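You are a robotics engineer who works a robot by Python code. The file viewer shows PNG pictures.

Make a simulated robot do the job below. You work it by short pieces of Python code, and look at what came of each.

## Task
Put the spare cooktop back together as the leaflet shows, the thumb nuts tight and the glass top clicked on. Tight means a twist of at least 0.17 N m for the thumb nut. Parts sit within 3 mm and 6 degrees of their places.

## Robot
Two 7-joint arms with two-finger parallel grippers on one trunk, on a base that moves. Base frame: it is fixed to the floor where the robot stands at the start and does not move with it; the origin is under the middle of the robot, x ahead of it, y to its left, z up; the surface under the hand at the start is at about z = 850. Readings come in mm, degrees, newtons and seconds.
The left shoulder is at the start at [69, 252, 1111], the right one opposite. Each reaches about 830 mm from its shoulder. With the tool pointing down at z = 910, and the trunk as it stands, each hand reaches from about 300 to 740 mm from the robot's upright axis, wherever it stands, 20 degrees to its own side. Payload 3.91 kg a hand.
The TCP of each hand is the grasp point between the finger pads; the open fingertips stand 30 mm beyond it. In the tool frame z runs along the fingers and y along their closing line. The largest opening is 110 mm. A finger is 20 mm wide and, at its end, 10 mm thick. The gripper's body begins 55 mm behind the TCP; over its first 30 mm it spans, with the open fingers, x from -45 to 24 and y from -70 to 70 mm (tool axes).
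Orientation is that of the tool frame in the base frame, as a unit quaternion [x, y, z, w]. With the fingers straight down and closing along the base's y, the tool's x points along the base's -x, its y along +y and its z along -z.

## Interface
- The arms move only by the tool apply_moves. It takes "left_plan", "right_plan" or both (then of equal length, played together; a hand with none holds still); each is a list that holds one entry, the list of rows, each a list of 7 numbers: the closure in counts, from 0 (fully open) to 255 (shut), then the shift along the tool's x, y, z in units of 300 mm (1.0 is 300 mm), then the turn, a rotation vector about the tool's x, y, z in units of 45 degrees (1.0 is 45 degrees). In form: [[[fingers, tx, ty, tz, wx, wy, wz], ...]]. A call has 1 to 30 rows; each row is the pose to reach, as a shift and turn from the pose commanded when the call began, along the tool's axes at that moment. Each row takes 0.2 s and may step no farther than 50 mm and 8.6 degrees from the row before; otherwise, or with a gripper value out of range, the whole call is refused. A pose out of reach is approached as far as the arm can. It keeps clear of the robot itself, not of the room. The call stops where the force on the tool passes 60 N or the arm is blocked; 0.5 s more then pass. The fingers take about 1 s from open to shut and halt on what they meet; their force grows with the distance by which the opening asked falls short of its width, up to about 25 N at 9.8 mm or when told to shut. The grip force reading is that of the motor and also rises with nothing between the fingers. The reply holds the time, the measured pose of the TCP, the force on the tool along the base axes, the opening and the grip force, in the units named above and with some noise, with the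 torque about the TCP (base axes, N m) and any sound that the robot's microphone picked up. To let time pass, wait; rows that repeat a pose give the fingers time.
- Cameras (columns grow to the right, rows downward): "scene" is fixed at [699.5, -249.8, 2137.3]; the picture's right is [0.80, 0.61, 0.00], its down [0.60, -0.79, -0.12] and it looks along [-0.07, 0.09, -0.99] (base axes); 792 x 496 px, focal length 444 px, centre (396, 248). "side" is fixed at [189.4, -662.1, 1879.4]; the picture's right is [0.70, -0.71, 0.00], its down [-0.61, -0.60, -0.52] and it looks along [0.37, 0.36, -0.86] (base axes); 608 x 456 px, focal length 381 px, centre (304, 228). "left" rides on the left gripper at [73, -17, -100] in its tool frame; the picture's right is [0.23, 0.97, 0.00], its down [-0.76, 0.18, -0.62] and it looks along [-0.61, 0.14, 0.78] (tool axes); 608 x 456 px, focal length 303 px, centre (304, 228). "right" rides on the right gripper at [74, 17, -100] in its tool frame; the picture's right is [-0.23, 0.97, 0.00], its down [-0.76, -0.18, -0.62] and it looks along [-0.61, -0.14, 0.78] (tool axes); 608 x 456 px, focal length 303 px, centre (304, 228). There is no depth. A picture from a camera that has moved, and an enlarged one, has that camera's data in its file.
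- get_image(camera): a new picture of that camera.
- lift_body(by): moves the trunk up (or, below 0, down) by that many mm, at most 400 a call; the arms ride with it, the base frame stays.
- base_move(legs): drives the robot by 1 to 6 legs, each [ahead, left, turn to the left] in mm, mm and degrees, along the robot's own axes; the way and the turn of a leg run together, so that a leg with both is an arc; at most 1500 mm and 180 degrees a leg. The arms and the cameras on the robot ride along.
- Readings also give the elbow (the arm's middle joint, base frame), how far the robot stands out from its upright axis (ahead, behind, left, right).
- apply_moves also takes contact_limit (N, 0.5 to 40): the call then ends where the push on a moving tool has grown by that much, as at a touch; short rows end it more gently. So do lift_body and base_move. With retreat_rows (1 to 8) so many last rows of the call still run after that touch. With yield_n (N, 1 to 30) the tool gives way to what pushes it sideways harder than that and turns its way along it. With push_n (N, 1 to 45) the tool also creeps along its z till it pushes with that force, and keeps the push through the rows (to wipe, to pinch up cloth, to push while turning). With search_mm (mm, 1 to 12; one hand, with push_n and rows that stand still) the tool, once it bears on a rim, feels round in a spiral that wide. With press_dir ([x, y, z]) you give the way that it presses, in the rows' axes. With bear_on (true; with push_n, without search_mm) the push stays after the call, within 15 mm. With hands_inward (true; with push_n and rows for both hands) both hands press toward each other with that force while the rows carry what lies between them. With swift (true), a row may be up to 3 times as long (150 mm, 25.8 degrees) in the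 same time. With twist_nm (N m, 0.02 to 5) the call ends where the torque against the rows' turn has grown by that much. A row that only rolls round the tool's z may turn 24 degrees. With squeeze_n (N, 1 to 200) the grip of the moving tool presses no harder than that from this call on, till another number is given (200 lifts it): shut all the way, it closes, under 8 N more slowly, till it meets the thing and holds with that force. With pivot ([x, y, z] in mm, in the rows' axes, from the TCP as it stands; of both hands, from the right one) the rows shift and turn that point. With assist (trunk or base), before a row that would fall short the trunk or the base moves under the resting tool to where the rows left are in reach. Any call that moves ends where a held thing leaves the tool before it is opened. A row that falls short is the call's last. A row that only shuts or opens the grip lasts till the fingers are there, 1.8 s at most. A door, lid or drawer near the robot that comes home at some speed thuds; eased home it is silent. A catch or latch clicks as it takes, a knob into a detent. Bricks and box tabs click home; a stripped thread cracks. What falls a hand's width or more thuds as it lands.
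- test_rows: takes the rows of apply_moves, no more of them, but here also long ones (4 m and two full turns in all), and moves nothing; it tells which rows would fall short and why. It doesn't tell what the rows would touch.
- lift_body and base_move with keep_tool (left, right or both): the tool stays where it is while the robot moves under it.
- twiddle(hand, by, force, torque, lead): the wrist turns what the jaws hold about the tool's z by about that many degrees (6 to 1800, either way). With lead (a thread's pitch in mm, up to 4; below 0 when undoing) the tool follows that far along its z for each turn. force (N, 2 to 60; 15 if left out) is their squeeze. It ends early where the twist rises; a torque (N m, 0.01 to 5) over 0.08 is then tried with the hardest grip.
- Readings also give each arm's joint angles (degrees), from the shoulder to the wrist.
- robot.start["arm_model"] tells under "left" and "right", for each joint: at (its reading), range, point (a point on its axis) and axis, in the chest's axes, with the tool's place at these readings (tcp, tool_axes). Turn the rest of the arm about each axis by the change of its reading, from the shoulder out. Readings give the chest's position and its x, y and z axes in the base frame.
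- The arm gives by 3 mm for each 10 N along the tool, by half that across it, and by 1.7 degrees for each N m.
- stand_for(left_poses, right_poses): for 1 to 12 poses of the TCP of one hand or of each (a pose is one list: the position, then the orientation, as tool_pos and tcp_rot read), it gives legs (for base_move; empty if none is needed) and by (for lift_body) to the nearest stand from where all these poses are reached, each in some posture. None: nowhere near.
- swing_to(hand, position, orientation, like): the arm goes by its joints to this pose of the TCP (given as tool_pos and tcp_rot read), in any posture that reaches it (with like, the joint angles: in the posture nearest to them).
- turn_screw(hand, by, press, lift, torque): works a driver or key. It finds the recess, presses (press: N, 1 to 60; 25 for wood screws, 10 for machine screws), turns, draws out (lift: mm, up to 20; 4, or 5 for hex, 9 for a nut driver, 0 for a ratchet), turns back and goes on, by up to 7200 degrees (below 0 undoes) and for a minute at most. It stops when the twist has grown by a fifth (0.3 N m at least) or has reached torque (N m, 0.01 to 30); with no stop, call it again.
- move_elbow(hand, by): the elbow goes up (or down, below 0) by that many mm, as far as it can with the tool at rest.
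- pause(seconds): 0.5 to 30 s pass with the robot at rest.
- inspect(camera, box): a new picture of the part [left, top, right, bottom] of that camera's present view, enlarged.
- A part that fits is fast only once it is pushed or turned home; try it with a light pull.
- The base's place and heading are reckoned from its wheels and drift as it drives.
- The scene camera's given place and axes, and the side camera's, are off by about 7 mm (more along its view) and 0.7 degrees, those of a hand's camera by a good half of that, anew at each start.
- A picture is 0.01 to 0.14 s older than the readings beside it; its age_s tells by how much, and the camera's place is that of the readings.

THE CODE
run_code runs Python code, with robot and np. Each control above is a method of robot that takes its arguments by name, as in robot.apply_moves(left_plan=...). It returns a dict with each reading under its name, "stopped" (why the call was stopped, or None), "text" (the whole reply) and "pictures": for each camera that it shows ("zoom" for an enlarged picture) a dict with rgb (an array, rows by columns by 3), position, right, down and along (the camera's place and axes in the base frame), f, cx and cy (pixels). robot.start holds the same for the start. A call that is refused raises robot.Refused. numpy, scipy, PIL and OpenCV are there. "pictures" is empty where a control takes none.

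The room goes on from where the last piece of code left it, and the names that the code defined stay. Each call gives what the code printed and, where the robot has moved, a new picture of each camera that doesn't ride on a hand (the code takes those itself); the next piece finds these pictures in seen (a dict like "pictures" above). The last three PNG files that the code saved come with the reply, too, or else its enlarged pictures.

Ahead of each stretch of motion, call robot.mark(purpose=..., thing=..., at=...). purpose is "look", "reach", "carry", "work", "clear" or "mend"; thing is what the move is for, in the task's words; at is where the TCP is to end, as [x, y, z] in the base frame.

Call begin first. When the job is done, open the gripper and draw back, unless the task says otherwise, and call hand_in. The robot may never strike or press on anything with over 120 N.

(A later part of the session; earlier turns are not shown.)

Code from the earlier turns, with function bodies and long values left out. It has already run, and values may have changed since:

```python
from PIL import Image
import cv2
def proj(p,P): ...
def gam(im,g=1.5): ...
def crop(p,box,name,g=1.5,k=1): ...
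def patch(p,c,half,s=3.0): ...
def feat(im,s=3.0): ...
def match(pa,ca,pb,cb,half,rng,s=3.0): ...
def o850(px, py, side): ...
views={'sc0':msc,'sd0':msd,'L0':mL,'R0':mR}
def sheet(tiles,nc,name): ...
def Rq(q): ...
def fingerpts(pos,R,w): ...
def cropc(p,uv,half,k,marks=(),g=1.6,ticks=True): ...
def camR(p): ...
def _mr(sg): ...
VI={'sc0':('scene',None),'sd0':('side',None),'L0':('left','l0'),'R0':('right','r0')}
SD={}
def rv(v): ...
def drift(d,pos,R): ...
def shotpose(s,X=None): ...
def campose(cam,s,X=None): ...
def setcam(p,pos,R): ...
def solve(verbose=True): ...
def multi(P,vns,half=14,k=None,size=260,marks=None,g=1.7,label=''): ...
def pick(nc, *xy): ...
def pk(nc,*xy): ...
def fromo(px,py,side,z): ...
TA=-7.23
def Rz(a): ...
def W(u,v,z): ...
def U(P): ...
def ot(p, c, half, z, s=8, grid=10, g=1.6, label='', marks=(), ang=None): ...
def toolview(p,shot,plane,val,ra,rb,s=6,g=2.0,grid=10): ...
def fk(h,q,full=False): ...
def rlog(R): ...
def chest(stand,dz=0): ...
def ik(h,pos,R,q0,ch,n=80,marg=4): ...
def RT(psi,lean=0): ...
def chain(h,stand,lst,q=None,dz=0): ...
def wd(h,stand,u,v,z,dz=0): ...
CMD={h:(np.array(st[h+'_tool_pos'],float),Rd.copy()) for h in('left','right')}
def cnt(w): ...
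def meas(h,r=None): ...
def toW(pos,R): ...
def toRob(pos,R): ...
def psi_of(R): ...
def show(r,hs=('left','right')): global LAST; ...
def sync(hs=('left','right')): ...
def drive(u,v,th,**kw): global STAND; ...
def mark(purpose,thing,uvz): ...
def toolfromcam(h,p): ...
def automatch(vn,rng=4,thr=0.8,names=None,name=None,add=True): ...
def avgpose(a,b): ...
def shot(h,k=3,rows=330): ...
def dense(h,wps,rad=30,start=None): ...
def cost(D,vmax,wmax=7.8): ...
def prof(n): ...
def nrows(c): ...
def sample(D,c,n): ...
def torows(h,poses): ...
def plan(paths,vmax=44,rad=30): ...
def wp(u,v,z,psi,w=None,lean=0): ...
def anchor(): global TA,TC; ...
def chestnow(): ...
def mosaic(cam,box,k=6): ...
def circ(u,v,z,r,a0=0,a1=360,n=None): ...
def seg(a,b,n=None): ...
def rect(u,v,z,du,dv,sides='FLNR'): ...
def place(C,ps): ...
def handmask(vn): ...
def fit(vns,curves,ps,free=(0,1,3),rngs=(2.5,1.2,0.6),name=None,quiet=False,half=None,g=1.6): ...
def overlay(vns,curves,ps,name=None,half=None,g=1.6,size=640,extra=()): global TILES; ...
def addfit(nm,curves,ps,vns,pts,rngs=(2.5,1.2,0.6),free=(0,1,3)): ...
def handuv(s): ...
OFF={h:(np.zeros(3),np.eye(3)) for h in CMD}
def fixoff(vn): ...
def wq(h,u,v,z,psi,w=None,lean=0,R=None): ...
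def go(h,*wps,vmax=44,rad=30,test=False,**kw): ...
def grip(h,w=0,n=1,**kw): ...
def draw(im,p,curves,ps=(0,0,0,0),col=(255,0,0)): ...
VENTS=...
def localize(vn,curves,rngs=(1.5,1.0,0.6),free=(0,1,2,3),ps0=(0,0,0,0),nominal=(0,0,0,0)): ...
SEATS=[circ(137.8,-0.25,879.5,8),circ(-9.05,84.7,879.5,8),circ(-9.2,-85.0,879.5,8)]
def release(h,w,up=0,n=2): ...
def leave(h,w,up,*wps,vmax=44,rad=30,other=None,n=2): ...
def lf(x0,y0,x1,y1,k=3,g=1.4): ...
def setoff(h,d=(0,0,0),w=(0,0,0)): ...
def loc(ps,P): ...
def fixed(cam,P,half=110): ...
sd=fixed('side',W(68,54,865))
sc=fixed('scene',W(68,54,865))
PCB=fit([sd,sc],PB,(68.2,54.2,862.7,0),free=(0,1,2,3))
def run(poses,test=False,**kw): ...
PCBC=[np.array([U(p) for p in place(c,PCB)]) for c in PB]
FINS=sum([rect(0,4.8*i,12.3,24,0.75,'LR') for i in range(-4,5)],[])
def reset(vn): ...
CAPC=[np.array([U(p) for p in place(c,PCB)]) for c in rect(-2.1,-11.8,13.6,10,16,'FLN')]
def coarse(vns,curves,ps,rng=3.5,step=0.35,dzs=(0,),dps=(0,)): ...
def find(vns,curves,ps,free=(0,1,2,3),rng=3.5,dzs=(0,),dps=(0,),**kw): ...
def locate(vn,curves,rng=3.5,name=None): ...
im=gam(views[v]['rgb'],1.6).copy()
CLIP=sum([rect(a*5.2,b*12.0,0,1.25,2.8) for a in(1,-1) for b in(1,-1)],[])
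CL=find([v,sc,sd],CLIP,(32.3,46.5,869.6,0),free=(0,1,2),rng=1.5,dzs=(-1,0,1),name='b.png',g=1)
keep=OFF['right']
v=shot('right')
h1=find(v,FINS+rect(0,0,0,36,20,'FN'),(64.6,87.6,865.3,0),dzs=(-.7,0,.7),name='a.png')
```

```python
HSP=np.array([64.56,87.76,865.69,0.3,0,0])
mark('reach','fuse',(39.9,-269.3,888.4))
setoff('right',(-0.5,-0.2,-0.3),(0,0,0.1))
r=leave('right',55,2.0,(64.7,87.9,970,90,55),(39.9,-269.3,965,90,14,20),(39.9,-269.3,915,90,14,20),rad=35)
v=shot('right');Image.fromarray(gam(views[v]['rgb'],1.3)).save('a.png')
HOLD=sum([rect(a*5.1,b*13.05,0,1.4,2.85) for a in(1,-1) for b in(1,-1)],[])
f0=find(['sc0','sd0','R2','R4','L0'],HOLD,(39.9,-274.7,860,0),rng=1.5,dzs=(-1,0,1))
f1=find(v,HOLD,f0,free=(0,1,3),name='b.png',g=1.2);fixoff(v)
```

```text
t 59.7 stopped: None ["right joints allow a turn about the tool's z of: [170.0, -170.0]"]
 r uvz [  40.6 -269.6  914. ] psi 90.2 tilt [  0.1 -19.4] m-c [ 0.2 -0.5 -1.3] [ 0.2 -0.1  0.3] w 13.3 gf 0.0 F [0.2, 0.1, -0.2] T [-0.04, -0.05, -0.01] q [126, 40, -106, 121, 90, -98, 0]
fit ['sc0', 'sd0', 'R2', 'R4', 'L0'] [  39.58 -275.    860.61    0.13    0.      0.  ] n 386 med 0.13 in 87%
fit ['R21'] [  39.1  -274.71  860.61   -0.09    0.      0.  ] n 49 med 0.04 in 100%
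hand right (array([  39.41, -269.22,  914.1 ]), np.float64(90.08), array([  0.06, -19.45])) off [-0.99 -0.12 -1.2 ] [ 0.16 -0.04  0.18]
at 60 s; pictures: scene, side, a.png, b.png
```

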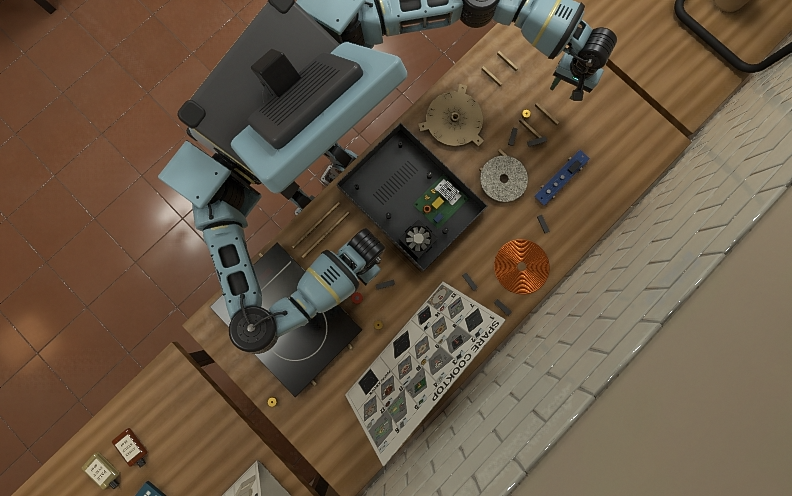

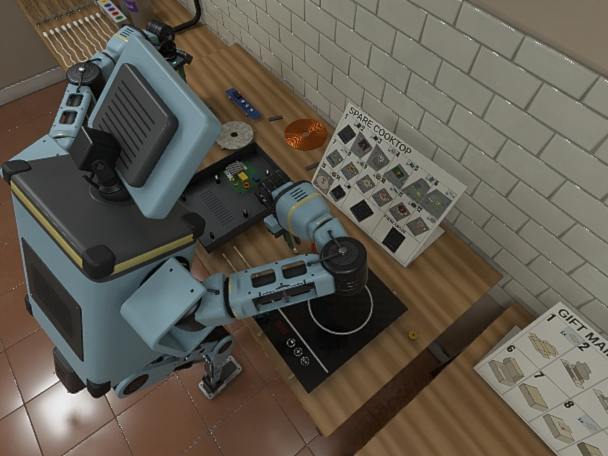

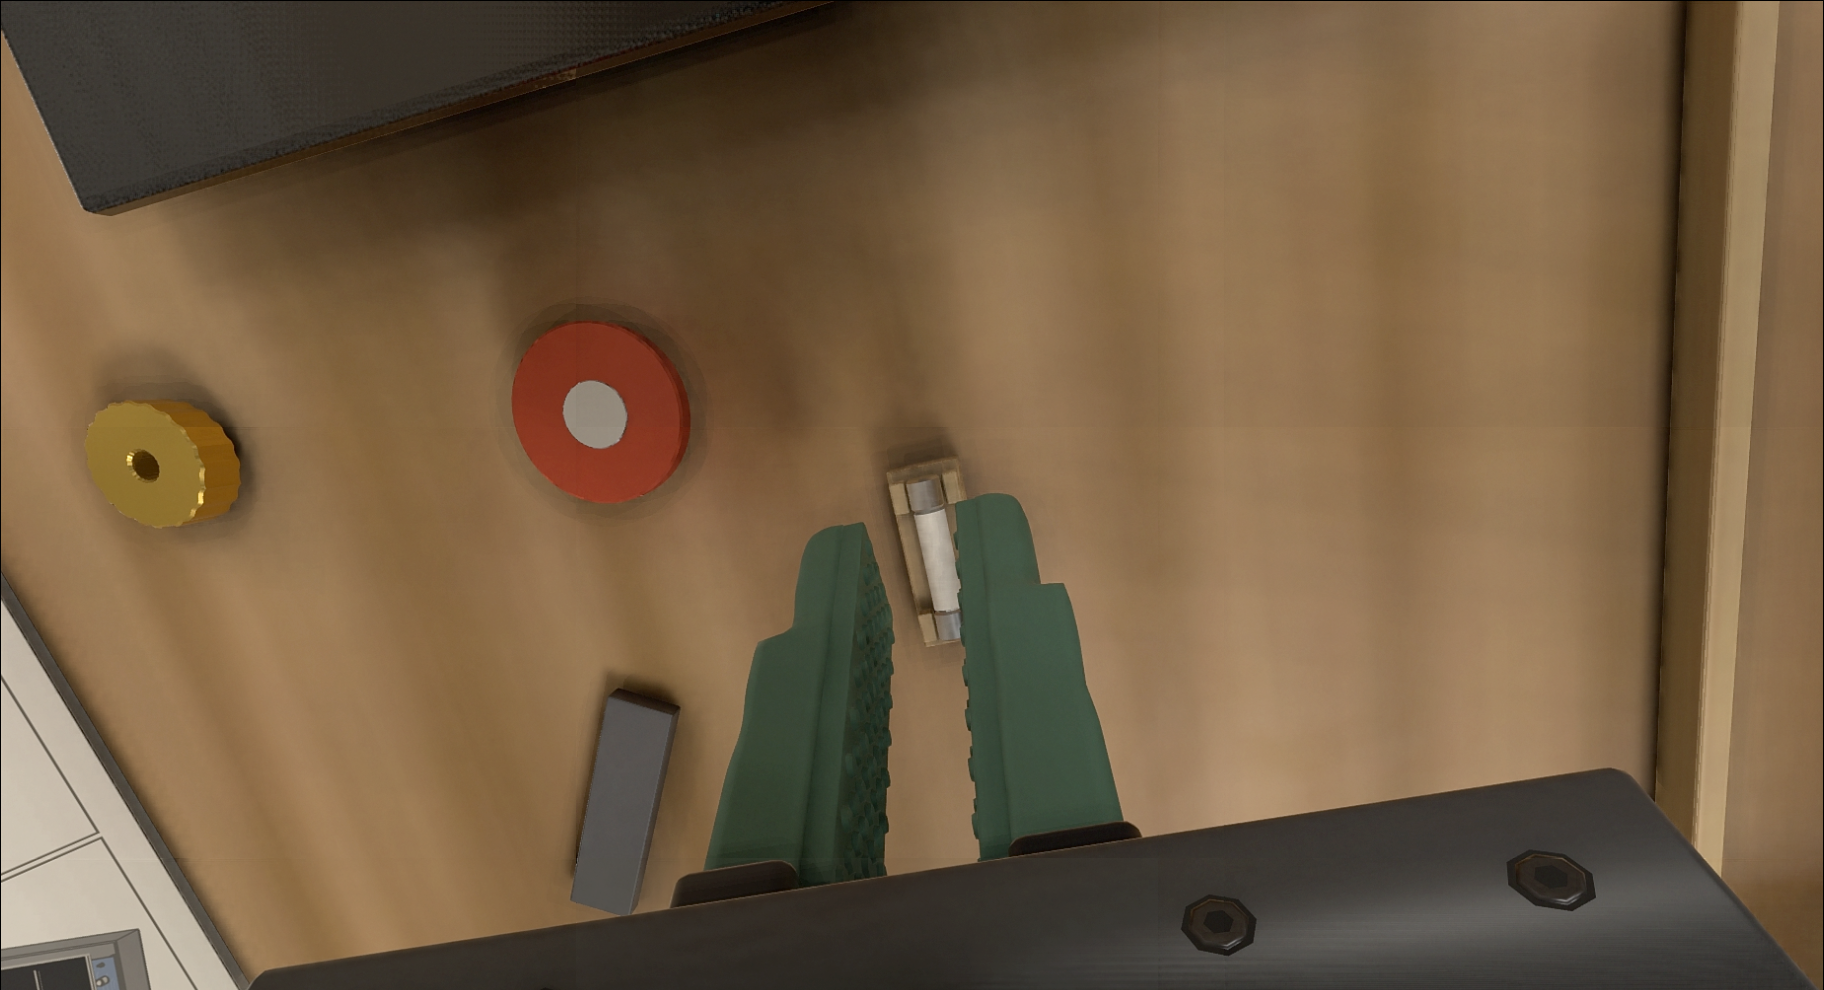

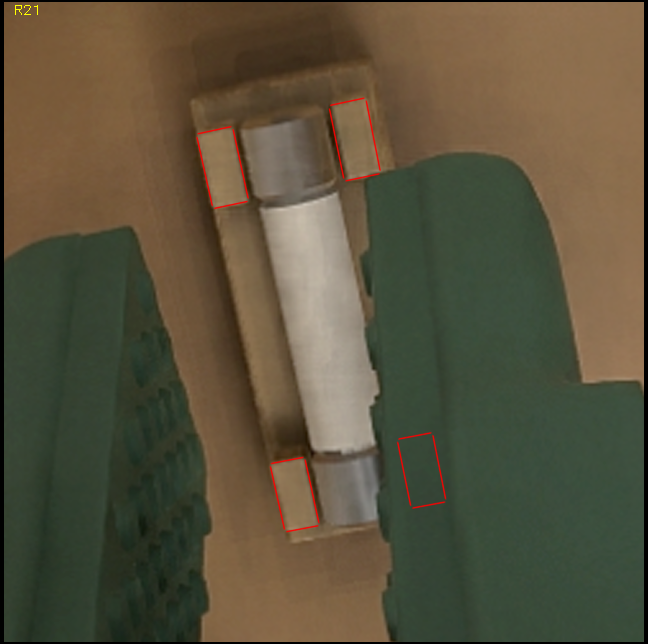

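```python
def abs_(curves,ps): return [np.array([U(p) for p in place(c,ps)]) for c in curves]
FER=rect(0,0,0,27.4,7.3)
RED=[circ(0,0,0,16),circ(0,0,0.3,6)]
red=find(['sc0','sd0','R2','L0','L1','R0'],RED,(94.3,-315,868,0),free=(0,1,2),rng=1.5,dzs=(-1,0,1))
f6=find(['sc0','sd0','R2','L1','R4'],FER,(124,-231.7,855,62),rng=1.5,dzs=(-1,0,1),dps=(-1.5,0,1.5))
base=find(['sd0','R2','R4','R0'],rect(0,0,0,7,18,'NLR'),(39.6,-275,857.5,0),free=(2,),rng=0.1,dzs=(-2,-1,0,1),name='b.png')
locate(v,abs_(RED,red)+abs_(FER,f6)+abs_(HOLD,f0),rng=2,name='a.png')
f1=find(v,HOLD,f0,free=(0,1,3),rng=1)
```

```text
fit ['sc0', 'sd0', 'R2', 'L0', 'L1', 'R0'] [  94.54 -315.16  868.1     0.      0.      0.  ] n 421 med 0.13 in 91%
fit ['sc0', 'sd0', 'R2', 'L1', 'R4'] [ 123.81 -231.59  854.72   61.42    0.      0.  ] n 333 med 0.11 in 87%
fit ['sd0', 'R2', 'R4', 'R0'] [  39.5  -275.1   856.71    0.      0.      0.  ] n 114 med 0.15 in 88%
fit ['R21'] [ 0.16  0.42  0.9  -0.15  0.    0.  ] n 174 med 0.09 in 99%
hand right (array([  39.95, -269.54,  913.2 ]), np.float64(90.23), array([  0.11, -19.45])) off [-0.45 -0.44 -2.1 ] [ 0.16 -0.04  0.33]
fit ['R21'] [  39.55 -275.17  860.61    0.04    0.      0.  ] n 51 med 0.06 in 98%
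at 60 s; pictures: a.png
```

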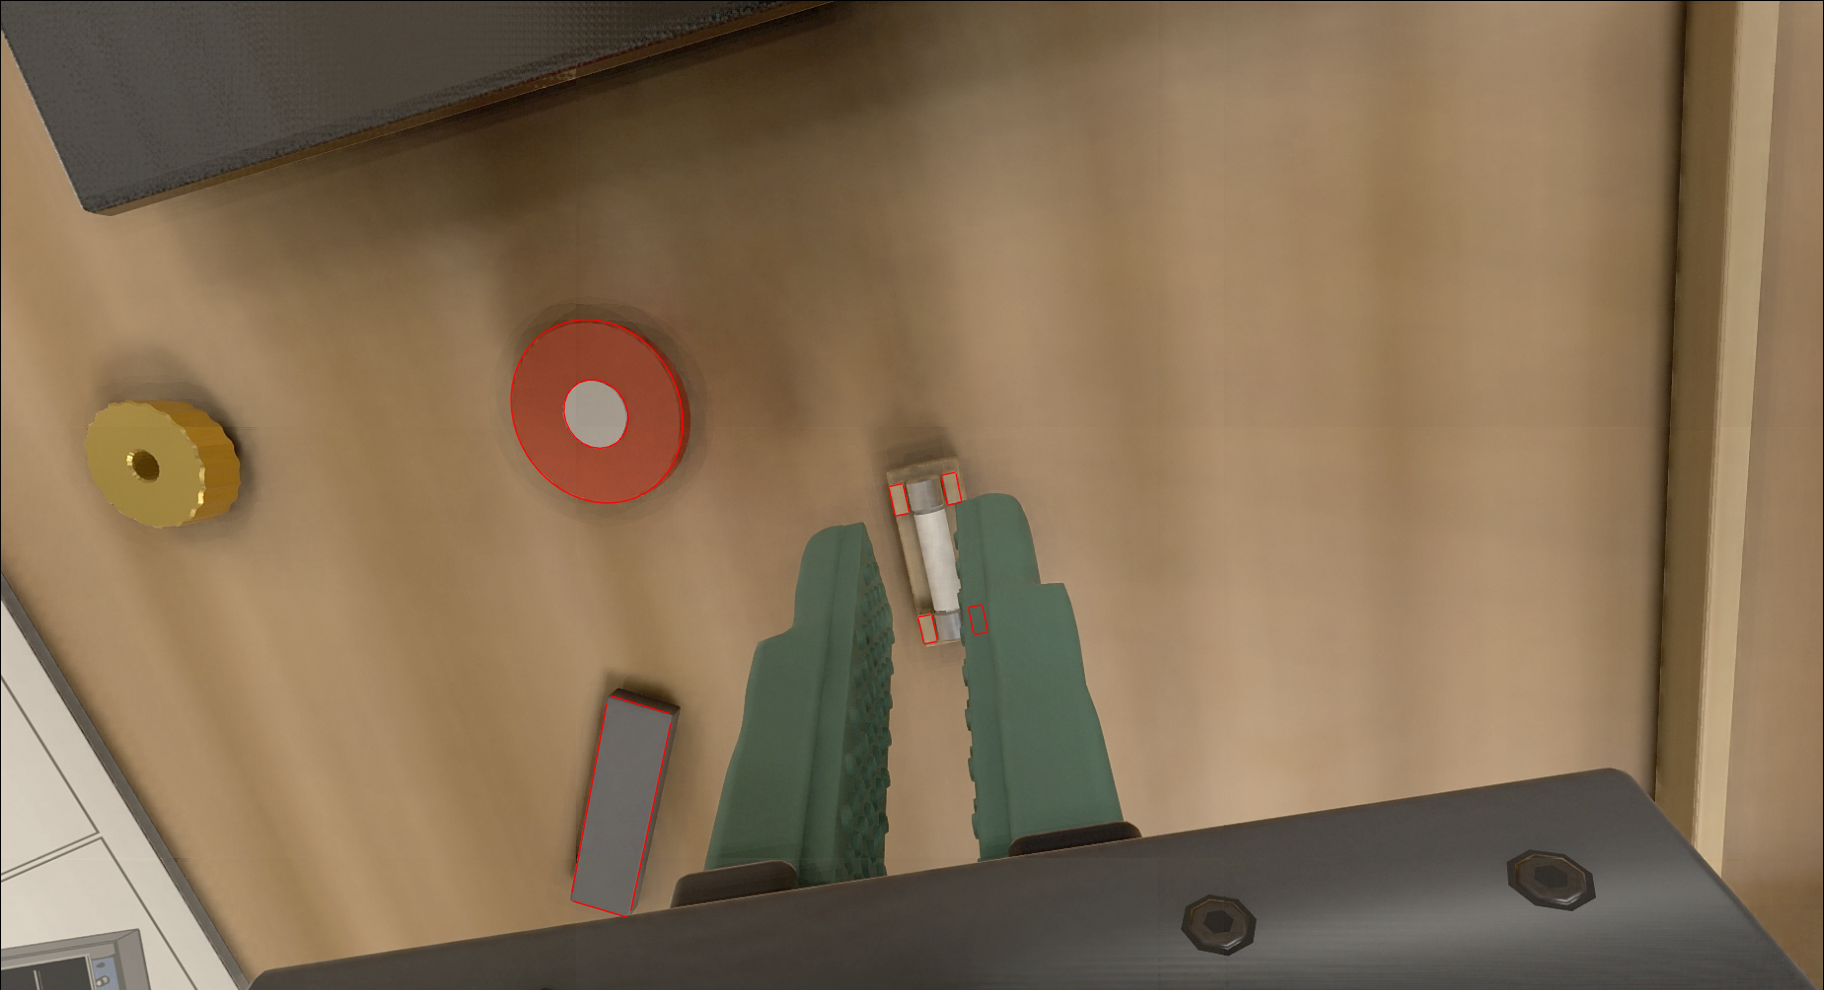

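```python
mark('reach','fuse',(39.6,-269.7,889.1))
r=go('right',(39.6,-269.7,900,90,13,20),(39.6,-269.7,889.1,90,13,20),vmax=5,rad=3,contact_limit=4)
assert not r['stopped']
r=grip('right',0,squeeze_n=16)
assert 3.5<r['right_width']<8
setoff('right',(-0.6,-0.3,-1.0),(0.1,0.1,0.2))
mark('carry','fuse',(32.45,51.2,899))
r=go('right',(39.6,-269.7,968,90,None,20),(32.45,51.2,968,90,None,20),(32.45,51.2,910,90,None,20),rad=35)
v=shot('right')
CLIPC=abs_(CLIP,CL)
locate(v,SEATS+VENTS+PCBC[:4]+CAPC+CLIPC,name='a.png')
```

```text
t 61.6 stopped: None ["right joints allow a turn about the tool's z of: [170.0, -170.0]"]
 r uvz [  40.1 -270.8  891.6] psi 89.6 tilt [ -0.5 -19.8] m-c [-0.2 -1.6  0.4] [ 0.   0.3 -0.1] w 13.3 gf 0.0 F [0.1, 0.2, 0.0] T [0.03, 0.02, -0.02] q [124, 40, -107, 120, 88, -96, 0]
t 62.1 stopped: None ["right joints allow a turn about the tool's z of: [170.0, -170.0]"]
 r uvz [  40.1 -270.9  891.5] psi 89.6 tilt [ -0.5 -19.8] m-c [-0.2 -1.7  0.3] [ 0.   0.3 -0.1] w 5.5 gf 11.4 F [0.0, 0.0, 1.1] T [0.01, 0.05, 0.01] q [124, 40, -107, 120, 88, -96, 0]
Traceback (most recent call last):
  File "code49", line 8, in <module>
    r=go('right',(39.6,-269.7,968,90,None,20),(32.45,51.2,968,90,None,20),(32.45,51.2,910,90,None,20),rad=35)
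  File "code25", line 9, in go
    return run(plan({h:[wq(h,*w) for w in wps]},vmax,rad),test=test,**kw)
  File "code42", line 8, in run
    if 'fall short' in t: raise RuntimeError(t)
                          ^^^^^^^^^^^^^^^^^^^^^
RuntimeError: right hand would fall short: row 10 (row 10: the arm would meet the robot's body; short by 13.0 mm and 0.0 degrees; another posture of the arm reaches the last pose; with assist the robot looks for a place from which the rows are in reach)
at 62 s; pictures: scene, side
```

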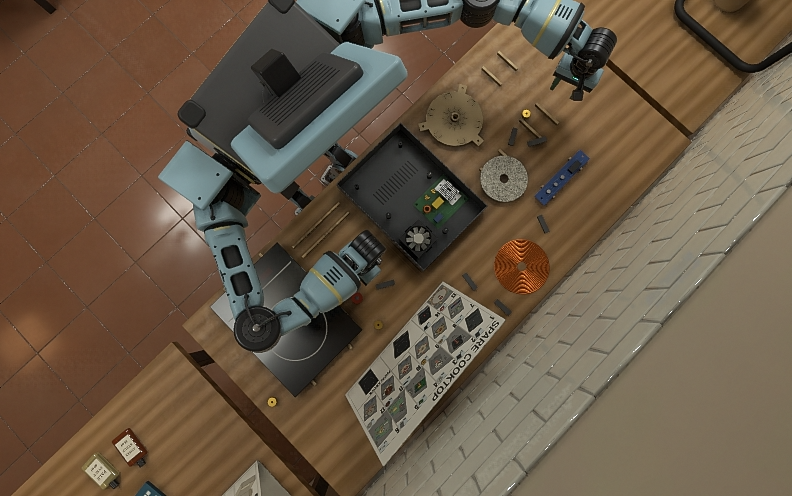

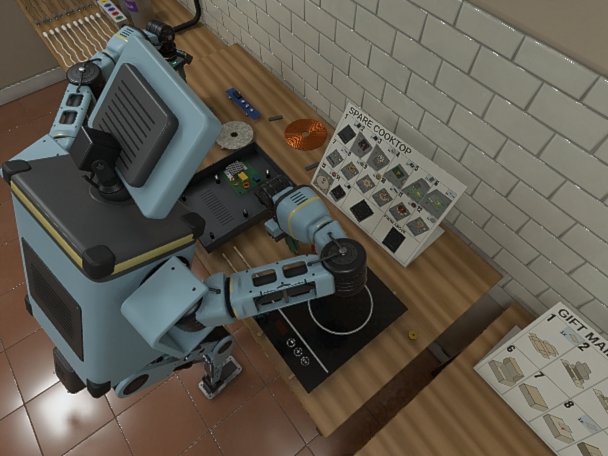

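```python
v=shot('right');locate(v,abs_(RED,red)+abs_(FER,f6),rng=2)
crop(views[v],[600,300,1300,850],'a.png',1.3,2)
setoff('right',(-0.6,-0.3,-1.0),(0.1,0.1,0.2))
pathF=[(39.6,-269.7,955,90,None,20),(36,-100,955,90,None,20),(32.45,51.2,925,90,None,20),(32.45,51.2,910,90,None,20)]
go('right',*pathF,rad=25,test=True)
r=robot.test_rows(right_plan=[torows('right',[wq('right',*x)[:2]+(255,) for x in pathF+[(32.45,51.2,895,90,None,20),(32.45,51.2,925,90,None,20),(32.45,-50,960,90,None,10)]])]);print(r['text'])
```

```text
fit ['R22'] [ 1.04 -0.5   0.27 -0.2   0.    0.  ] n 107 med 0.08 in 99%
hand right (array([  39.21, -269.88,  890.82]), np.float64(89.79), array([ -0.44, -19.82])) off [-0.84 -0.62 -0.38] [-0.08  0.36  0.12]
11 rows: right hand would fall short: row 11 (row 11: the arm would meet the robot's body; short by 6.0 mm and 0.0 degrees; another posture of the arm reaches the last pose; with assist the robot looks for a place from which the rows are in reach)
right hand would fall short: row 3 (row 3: the arm would meet the robot's body; short by 8.0 mm and 0.0 degrees; another posture of the arm reaches the last pose; with assist the robot looks for a place from which the rows are in reach)
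at 62 s; pictures: scene, side, a.png
```

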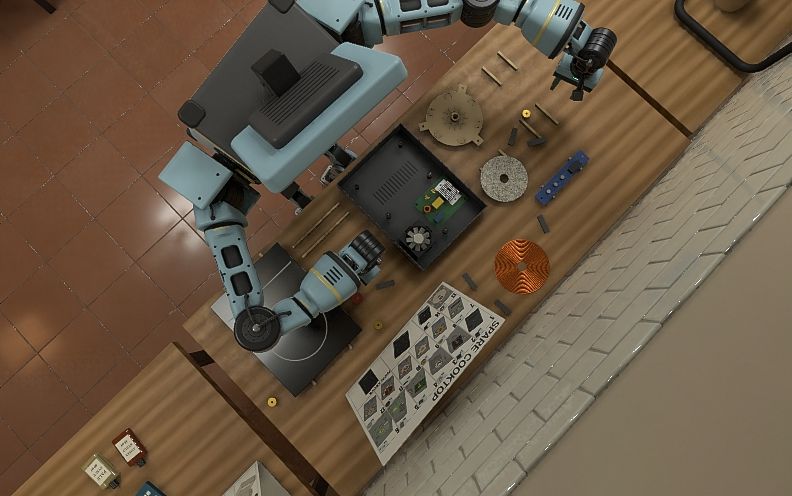

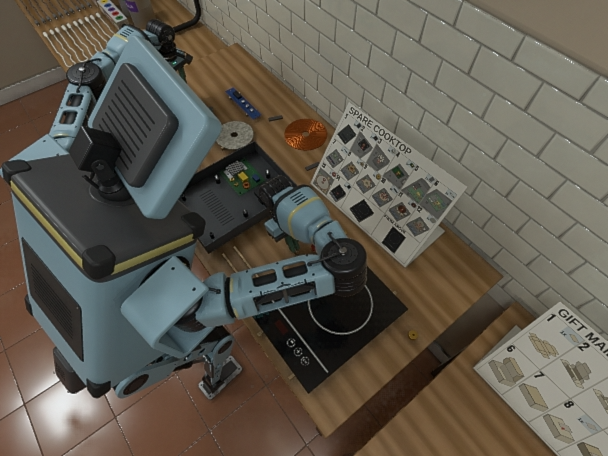

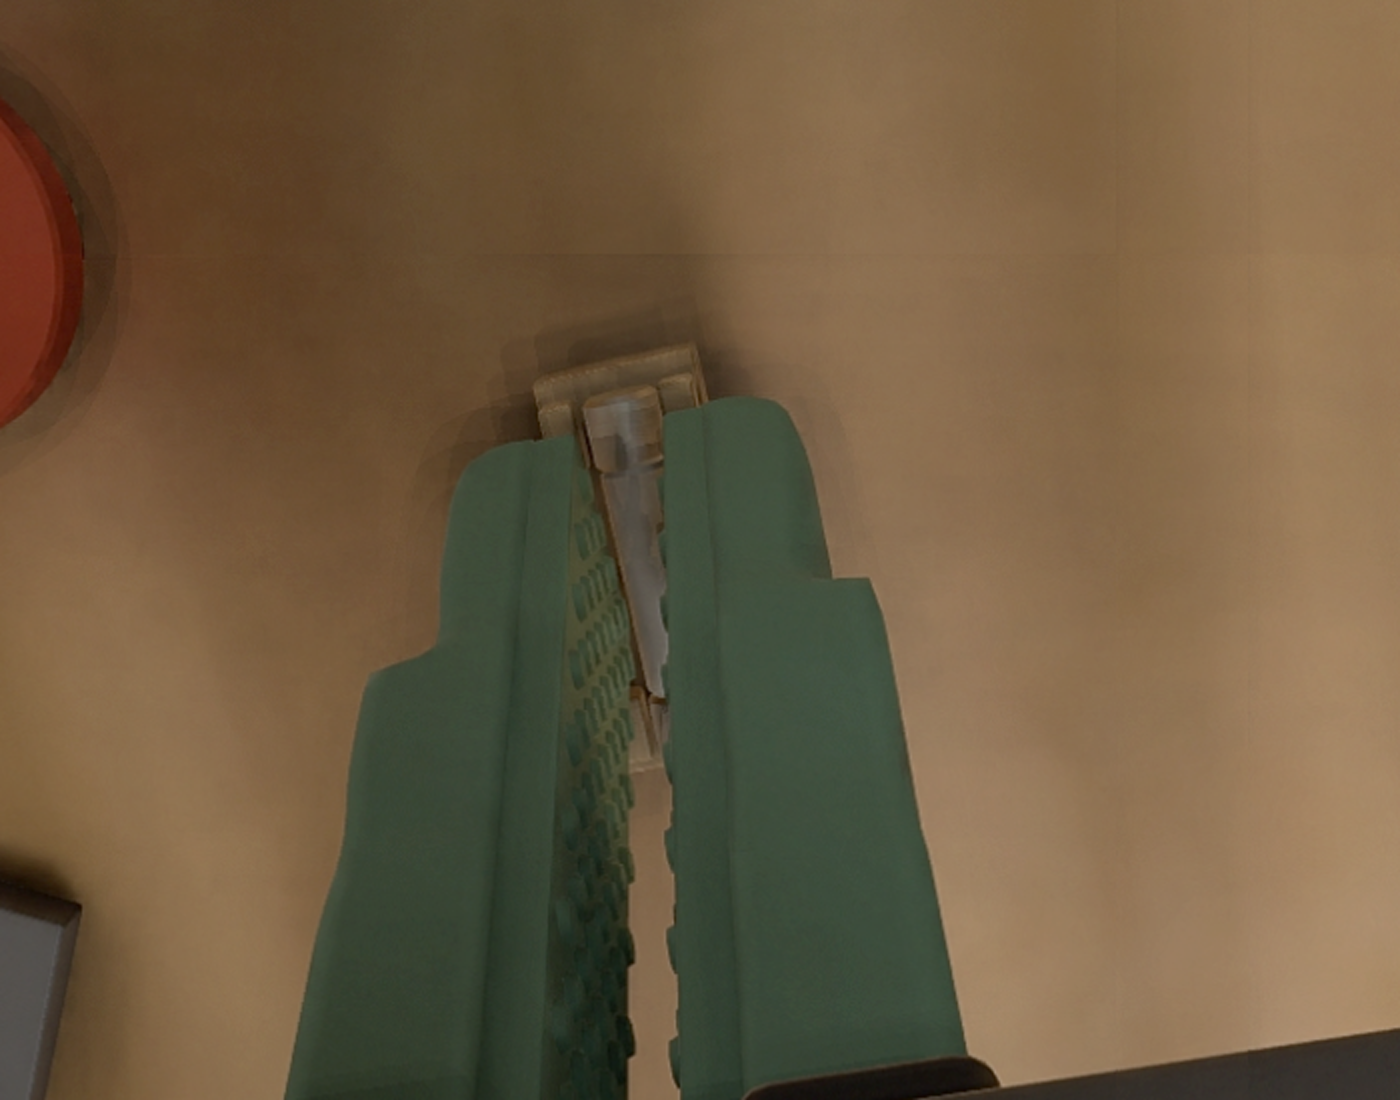

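```python
pathF=[(39.4,-271.2,958,90,None,14),(36,-60,958,90,None,14),(32.45,49.6,935,90,None,14),(32.45,49.6,910,90,None,14)]
r=robot.test_rows(right_plan=[torows('right',[wq('right',*x)[:2]+(255,) for x in pathF+[(32.45,49.6,895,90,None,14),(32.45,49.6,935,90,None,14),(32.45,-50,960,90,None,10)]])]);print(r['text'])
assert 'fall short' not in r['text']
fixoff(v)
mark('mend','fuse',(39.5,-271.2,889))
P=[(*CMD['right'],cnt(11))]+plan({'right':[wq('right',39.5,-271.25,888.9,90,11,14)]})['right']
for i in range(len(P)): P[i]=P[i][:2]+(cnt(11),)
r=run({'right':P},contact_limit=4)
v=shot('right');locate(v,abs_(RED,red)+abs_(FER,f6),rng=2)
crop(views[v],[600,300,1300,850],'a.png',1.3,2)
p,R=shotpose(v.lower());print('corner',U(p+R@[-10,0,30]).round(2))
```

```text
every row is in reach
hand right (array([  39.21, -269.88,  890.82]), np.float64(89.79), array([ -0.44, -19.82])) off [-0.84 -0.62 -0.38] [-0.08  0.36  0.12]
t 63.5 stopped: None ["right joints allow a turn about the tool's z of: [170.0, -170.0]"]
 r uvz [  39.5 -269.6  889.6] psi 90.2 tilt [  0.2 -13.8] m-c [-0.7  1.1  0.3] [0.  0.2 0.3] w 11.1 gf 0.0 F [0.0, 0.2, 0.0] T [-0.02, 0.03, -0.02] q [123, 44, -106, 122, 86, -92, -2]
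fit ['R23'] [ 1.34  2.02  0.45 -0.23  0.    0.  ] n 117 med 0.09 in 99%
hand right (array([  39.54, -271.42,  889.15]), np.float64(90.38), array([  0.17, -13.76])) off [-0.81 -0.79 -0.13] [0.02 0.27 0.49]
corner [  39.57 -268.92  857.62]
at 64 s; pictures: scene, side, a.png
```

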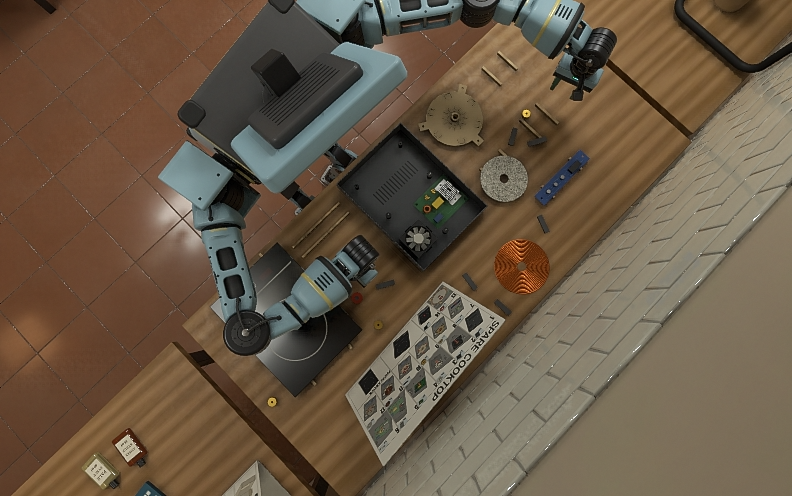

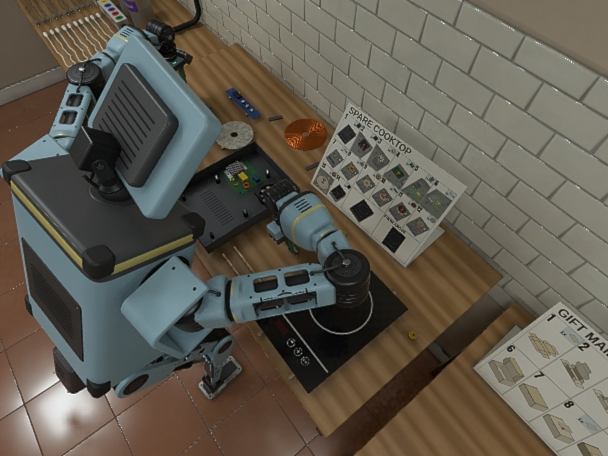

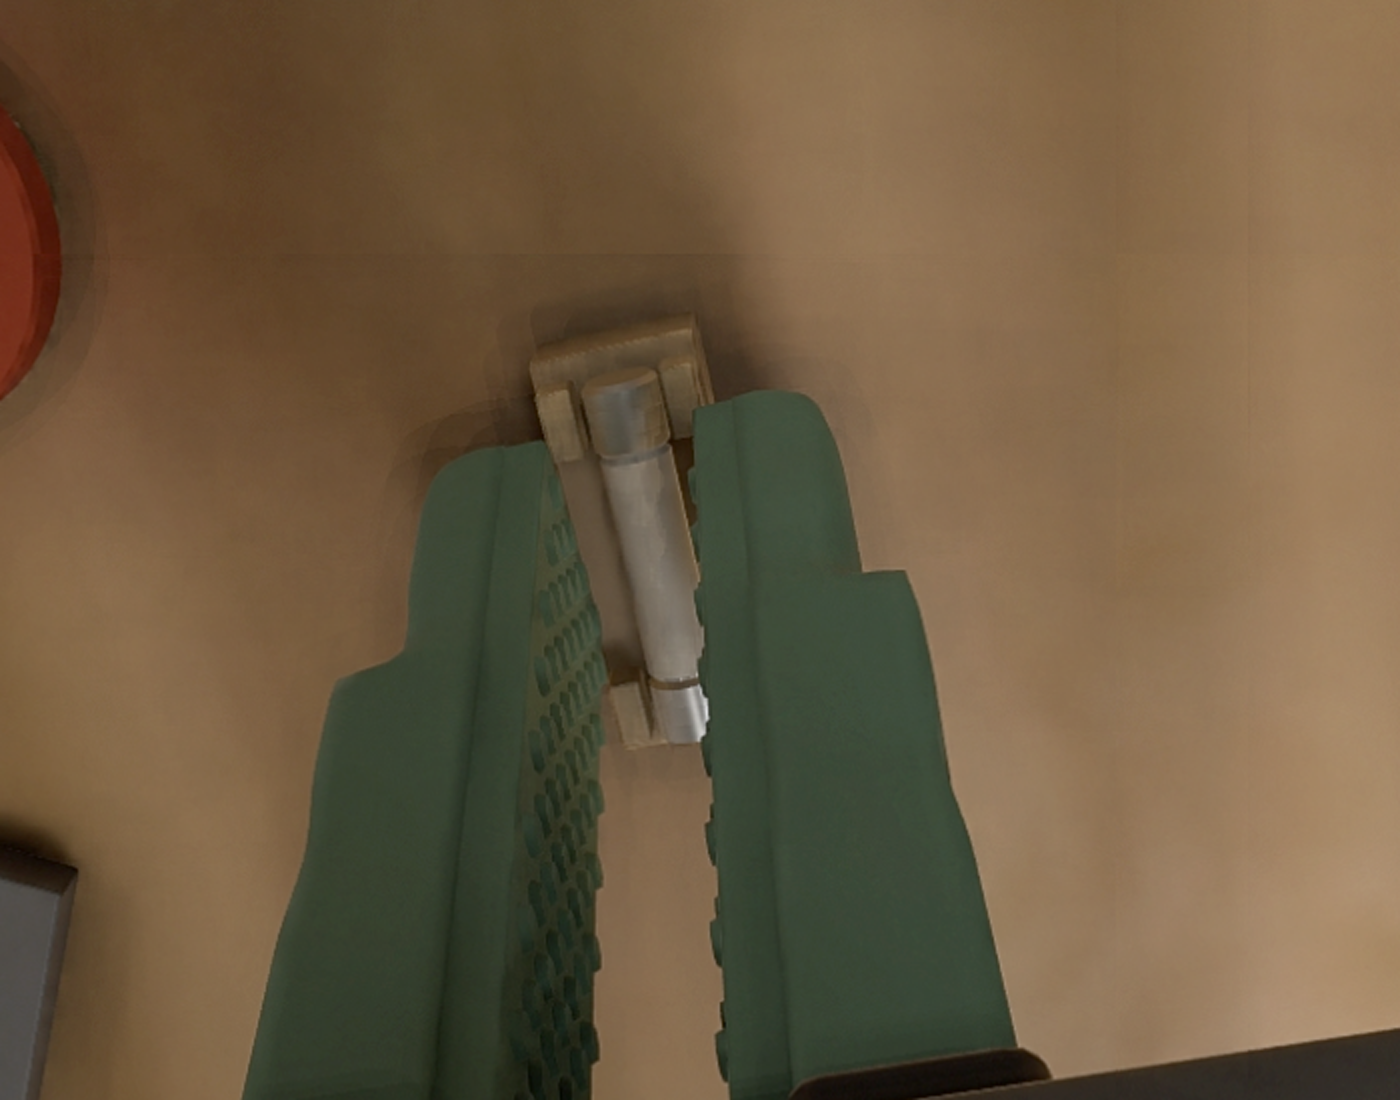

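```python
r=grip('right',0,squeeze_n=22)
assert 3.5<r['right_width']<8
v0=shot('right');locate(v0,abs_(RED,red)+abs_(FER,f6),rng=2)
FUSE=[seg((a*3.18,-9.5,0),(a*3.18,9.5,0),12) for a in(1,-1)]
def xarc(v_,r_,a0=-60,a1=60):
    t=np.radians(np.linspace(a0,a1,14)); return np.stack([r_*np.sin(t),np.full_like(t,v_),r_*np.cos(t)],1)
FUSE+=[xarc(-10,3.3),xarc(10,3.3),xarc(16,3.4)]
fu0=find(v0,FUSE,(39.55,-275.1,860.4,0),free=(0,1,3),rng=1,name='a.png',g=1.2)
mark('carry','fuse',(32.45,49.5,899))
pathF[0]=(39.5,-271.3,958,90.3,None,14)
r=go('right',*pathF,rad=25)
v=shot('right');CLIPC=abs_(CLIP,CL)
locate(v,SEATS+VENTS+PCBC[:4]+CAPC+CLIPC,name='b.png')
def carried(ps,va,vb):
    pa,Ra=shotpose(va.lower());pb,Rb=shotpose(vb.lower());E=np.array([[0,0,0],[1,0,0],[0,1,0],[0,0,1.]])
    A=np.array([U(x) for x in (place(E,ps)-pa)@Ra@Rb.T+pb]);Rm=(A[1:]-A[0]).T;yaw=np.degrees(np.arctan2(Rm[1,0],Rm[0,0]));w=np.degrees(rlog(Rm@Rz(-yaw)))
    return np.r_[A[0],yaw,w[:2]]
pred=carried(fu0,v0,v);print('pred',pred.round(2))
fu1=find(v,FUSE,pred,free=(0,1,3),rng=1,name='c.png',g=1.2)
```

```text
t 64.3 stopped: None ["right joints allow a turn about the tool's z of: [170.0, -170.0]"]
 r uvz [  39.5 -269.6  889.5] psi 90.2 tilt [  0.2 -13.8] m-c [-0.7  1.1  0.2] [0.  0.2 0.3] w 5.3 gf 22.6 F [-0.4, 0.0, -0.1] T [-0.02, 0.0, 0.0] q [123, 44, -106, 122, 86, -92, -2]
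fit ['R24'] [ 1.09  1.73  0.32 -0.22  0.    0.  ] n 118 med 0.08 in 100%
hand right (array([  39.74, -271.13,  889.22]), np.float64(90.36), array([  0.15, -13.76])) off [-0.61 -0.5  -0.06] [0.02 0.29 0.48]
fit ['R24'] [  40.31 -275.82  860.4    -4.91    0.      0.  ] n 7 med 0.03 in 100%
t 67.1 stopped: None ["right joints allow a turn about the tool's z of: [140.0, -170.0]"]
 r uvz [ 33.2  51.1 908.8] psi 89.4 tilt [ -0.2 -13.7] m-c [ 0.3  0.9 -1.3] [ 0.2  0.3 -0.1] w 5.3 gf 23.4 F [-0.1, 0.7, -0.3] T [0.0, -0.01, 0.01] q [122, -12, -101, 68, 98, -95, 1]
fit ['R25'] [-0.77  0.69 -0.34 -0.21  0.    0.  ] n 647 med 0.10 in 98%
hand right (array([ 33.29,  50.54, 909.28]), np.float64(89.69), array([ -0.04, -13.75])) off [ 0.23  0.44 -0.77] [0.14 0.25 0.17]
pred [ 33.79  45.84 880.46  -5.57   0.01   0.03]
fit ['R25'] [ 30.38  45.97 880.46  -0.24   0.01   0.03] n 8 med 0.05 in 62%
at 67 s; pictures: scene, side, a.png, b.png, c.png
```

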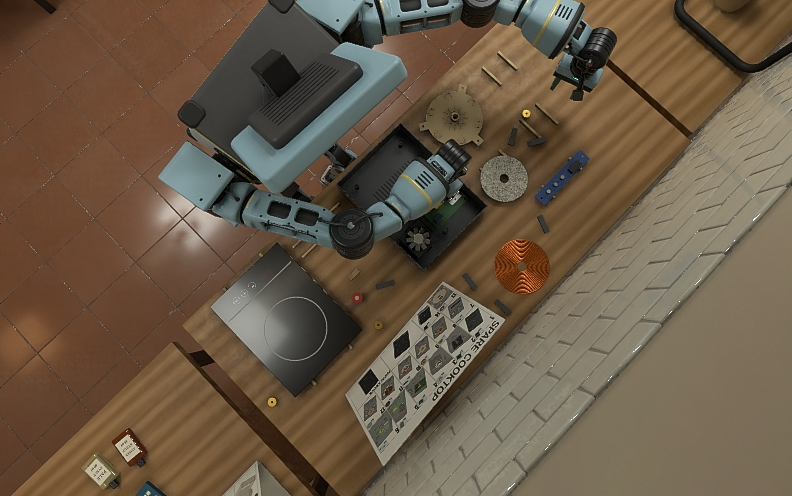

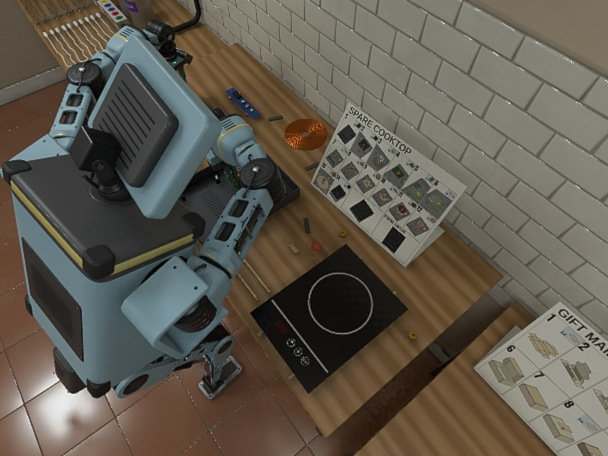

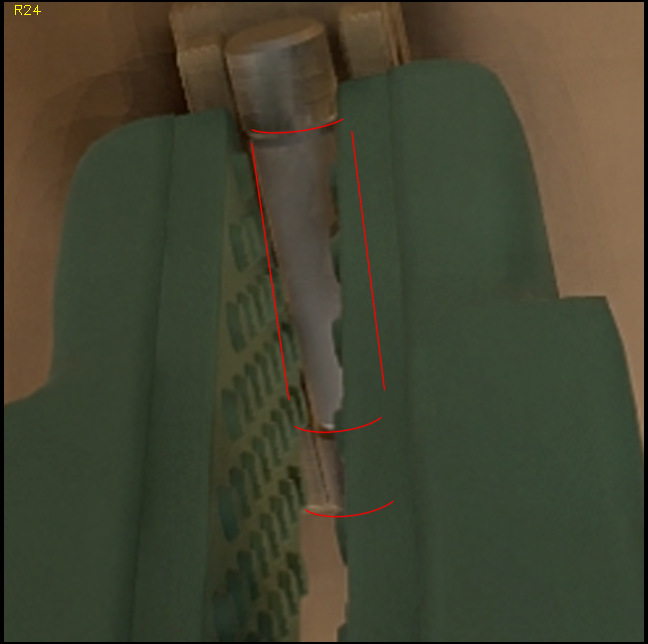

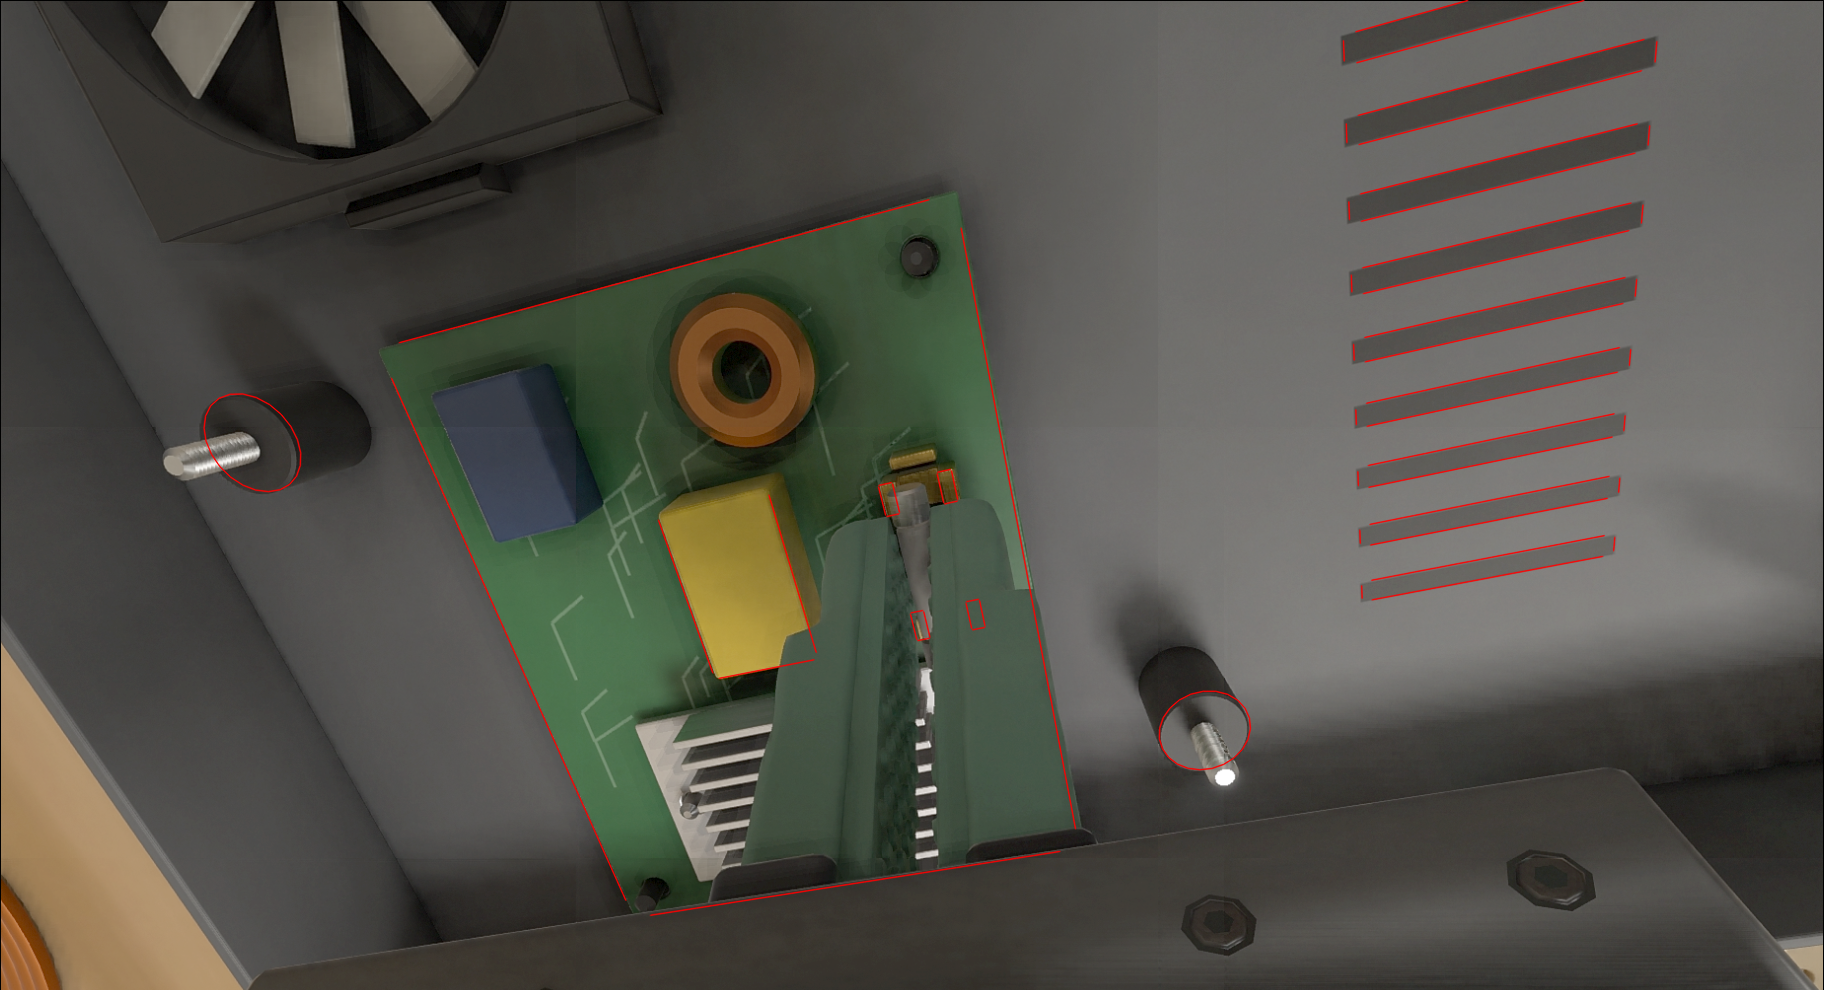

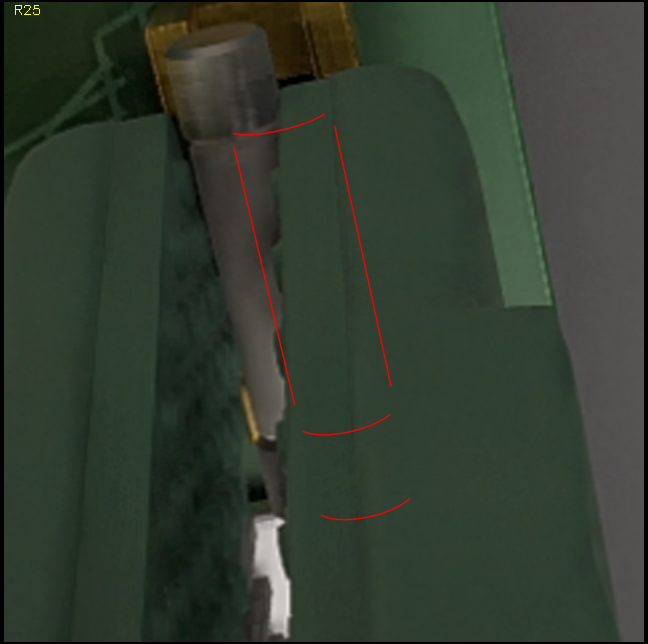

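```python
FUSE2=[seg((a*3.18,-9.5,0),(a*3.18,9.5,0),12) for a in(1,-1)]+[xarc(-10,3.4),xarc(10,3.4),xarc(16,3.4),xarc(-16,3.4)]
T=overlay(['R23','R21','R4'],FUSE2,(39.55,-275.1,860.4,0),g=1.2,size=560)
T2=[cv2.resize(gam(views[x]['rgb'][450:690,830:1030],1.5),None,fx=2.8,fy=560/240,interpolation=cv2.INTER_CUBIC) for x in('R23','R24','R25')]
sheet(T+T2,3,'a.png')
pred=carried((39.74,-275.1,860.4,0.36),v0,v);print(pred.round(2),CL.round(2))
T=[ot(x,(32.5,45.8),(10,22),870.3,s=20,g=1.2,grid=2) for x in('R19','sc17')];sheet(T,1,'b.png')
```

```text
[ 33.23  46.57 880.46  -0.31   0.01   0.03] [ 32.45  45.78 870.26   0.     0.     0.  ]
at 67 s; pictures: a.png, b.png
```

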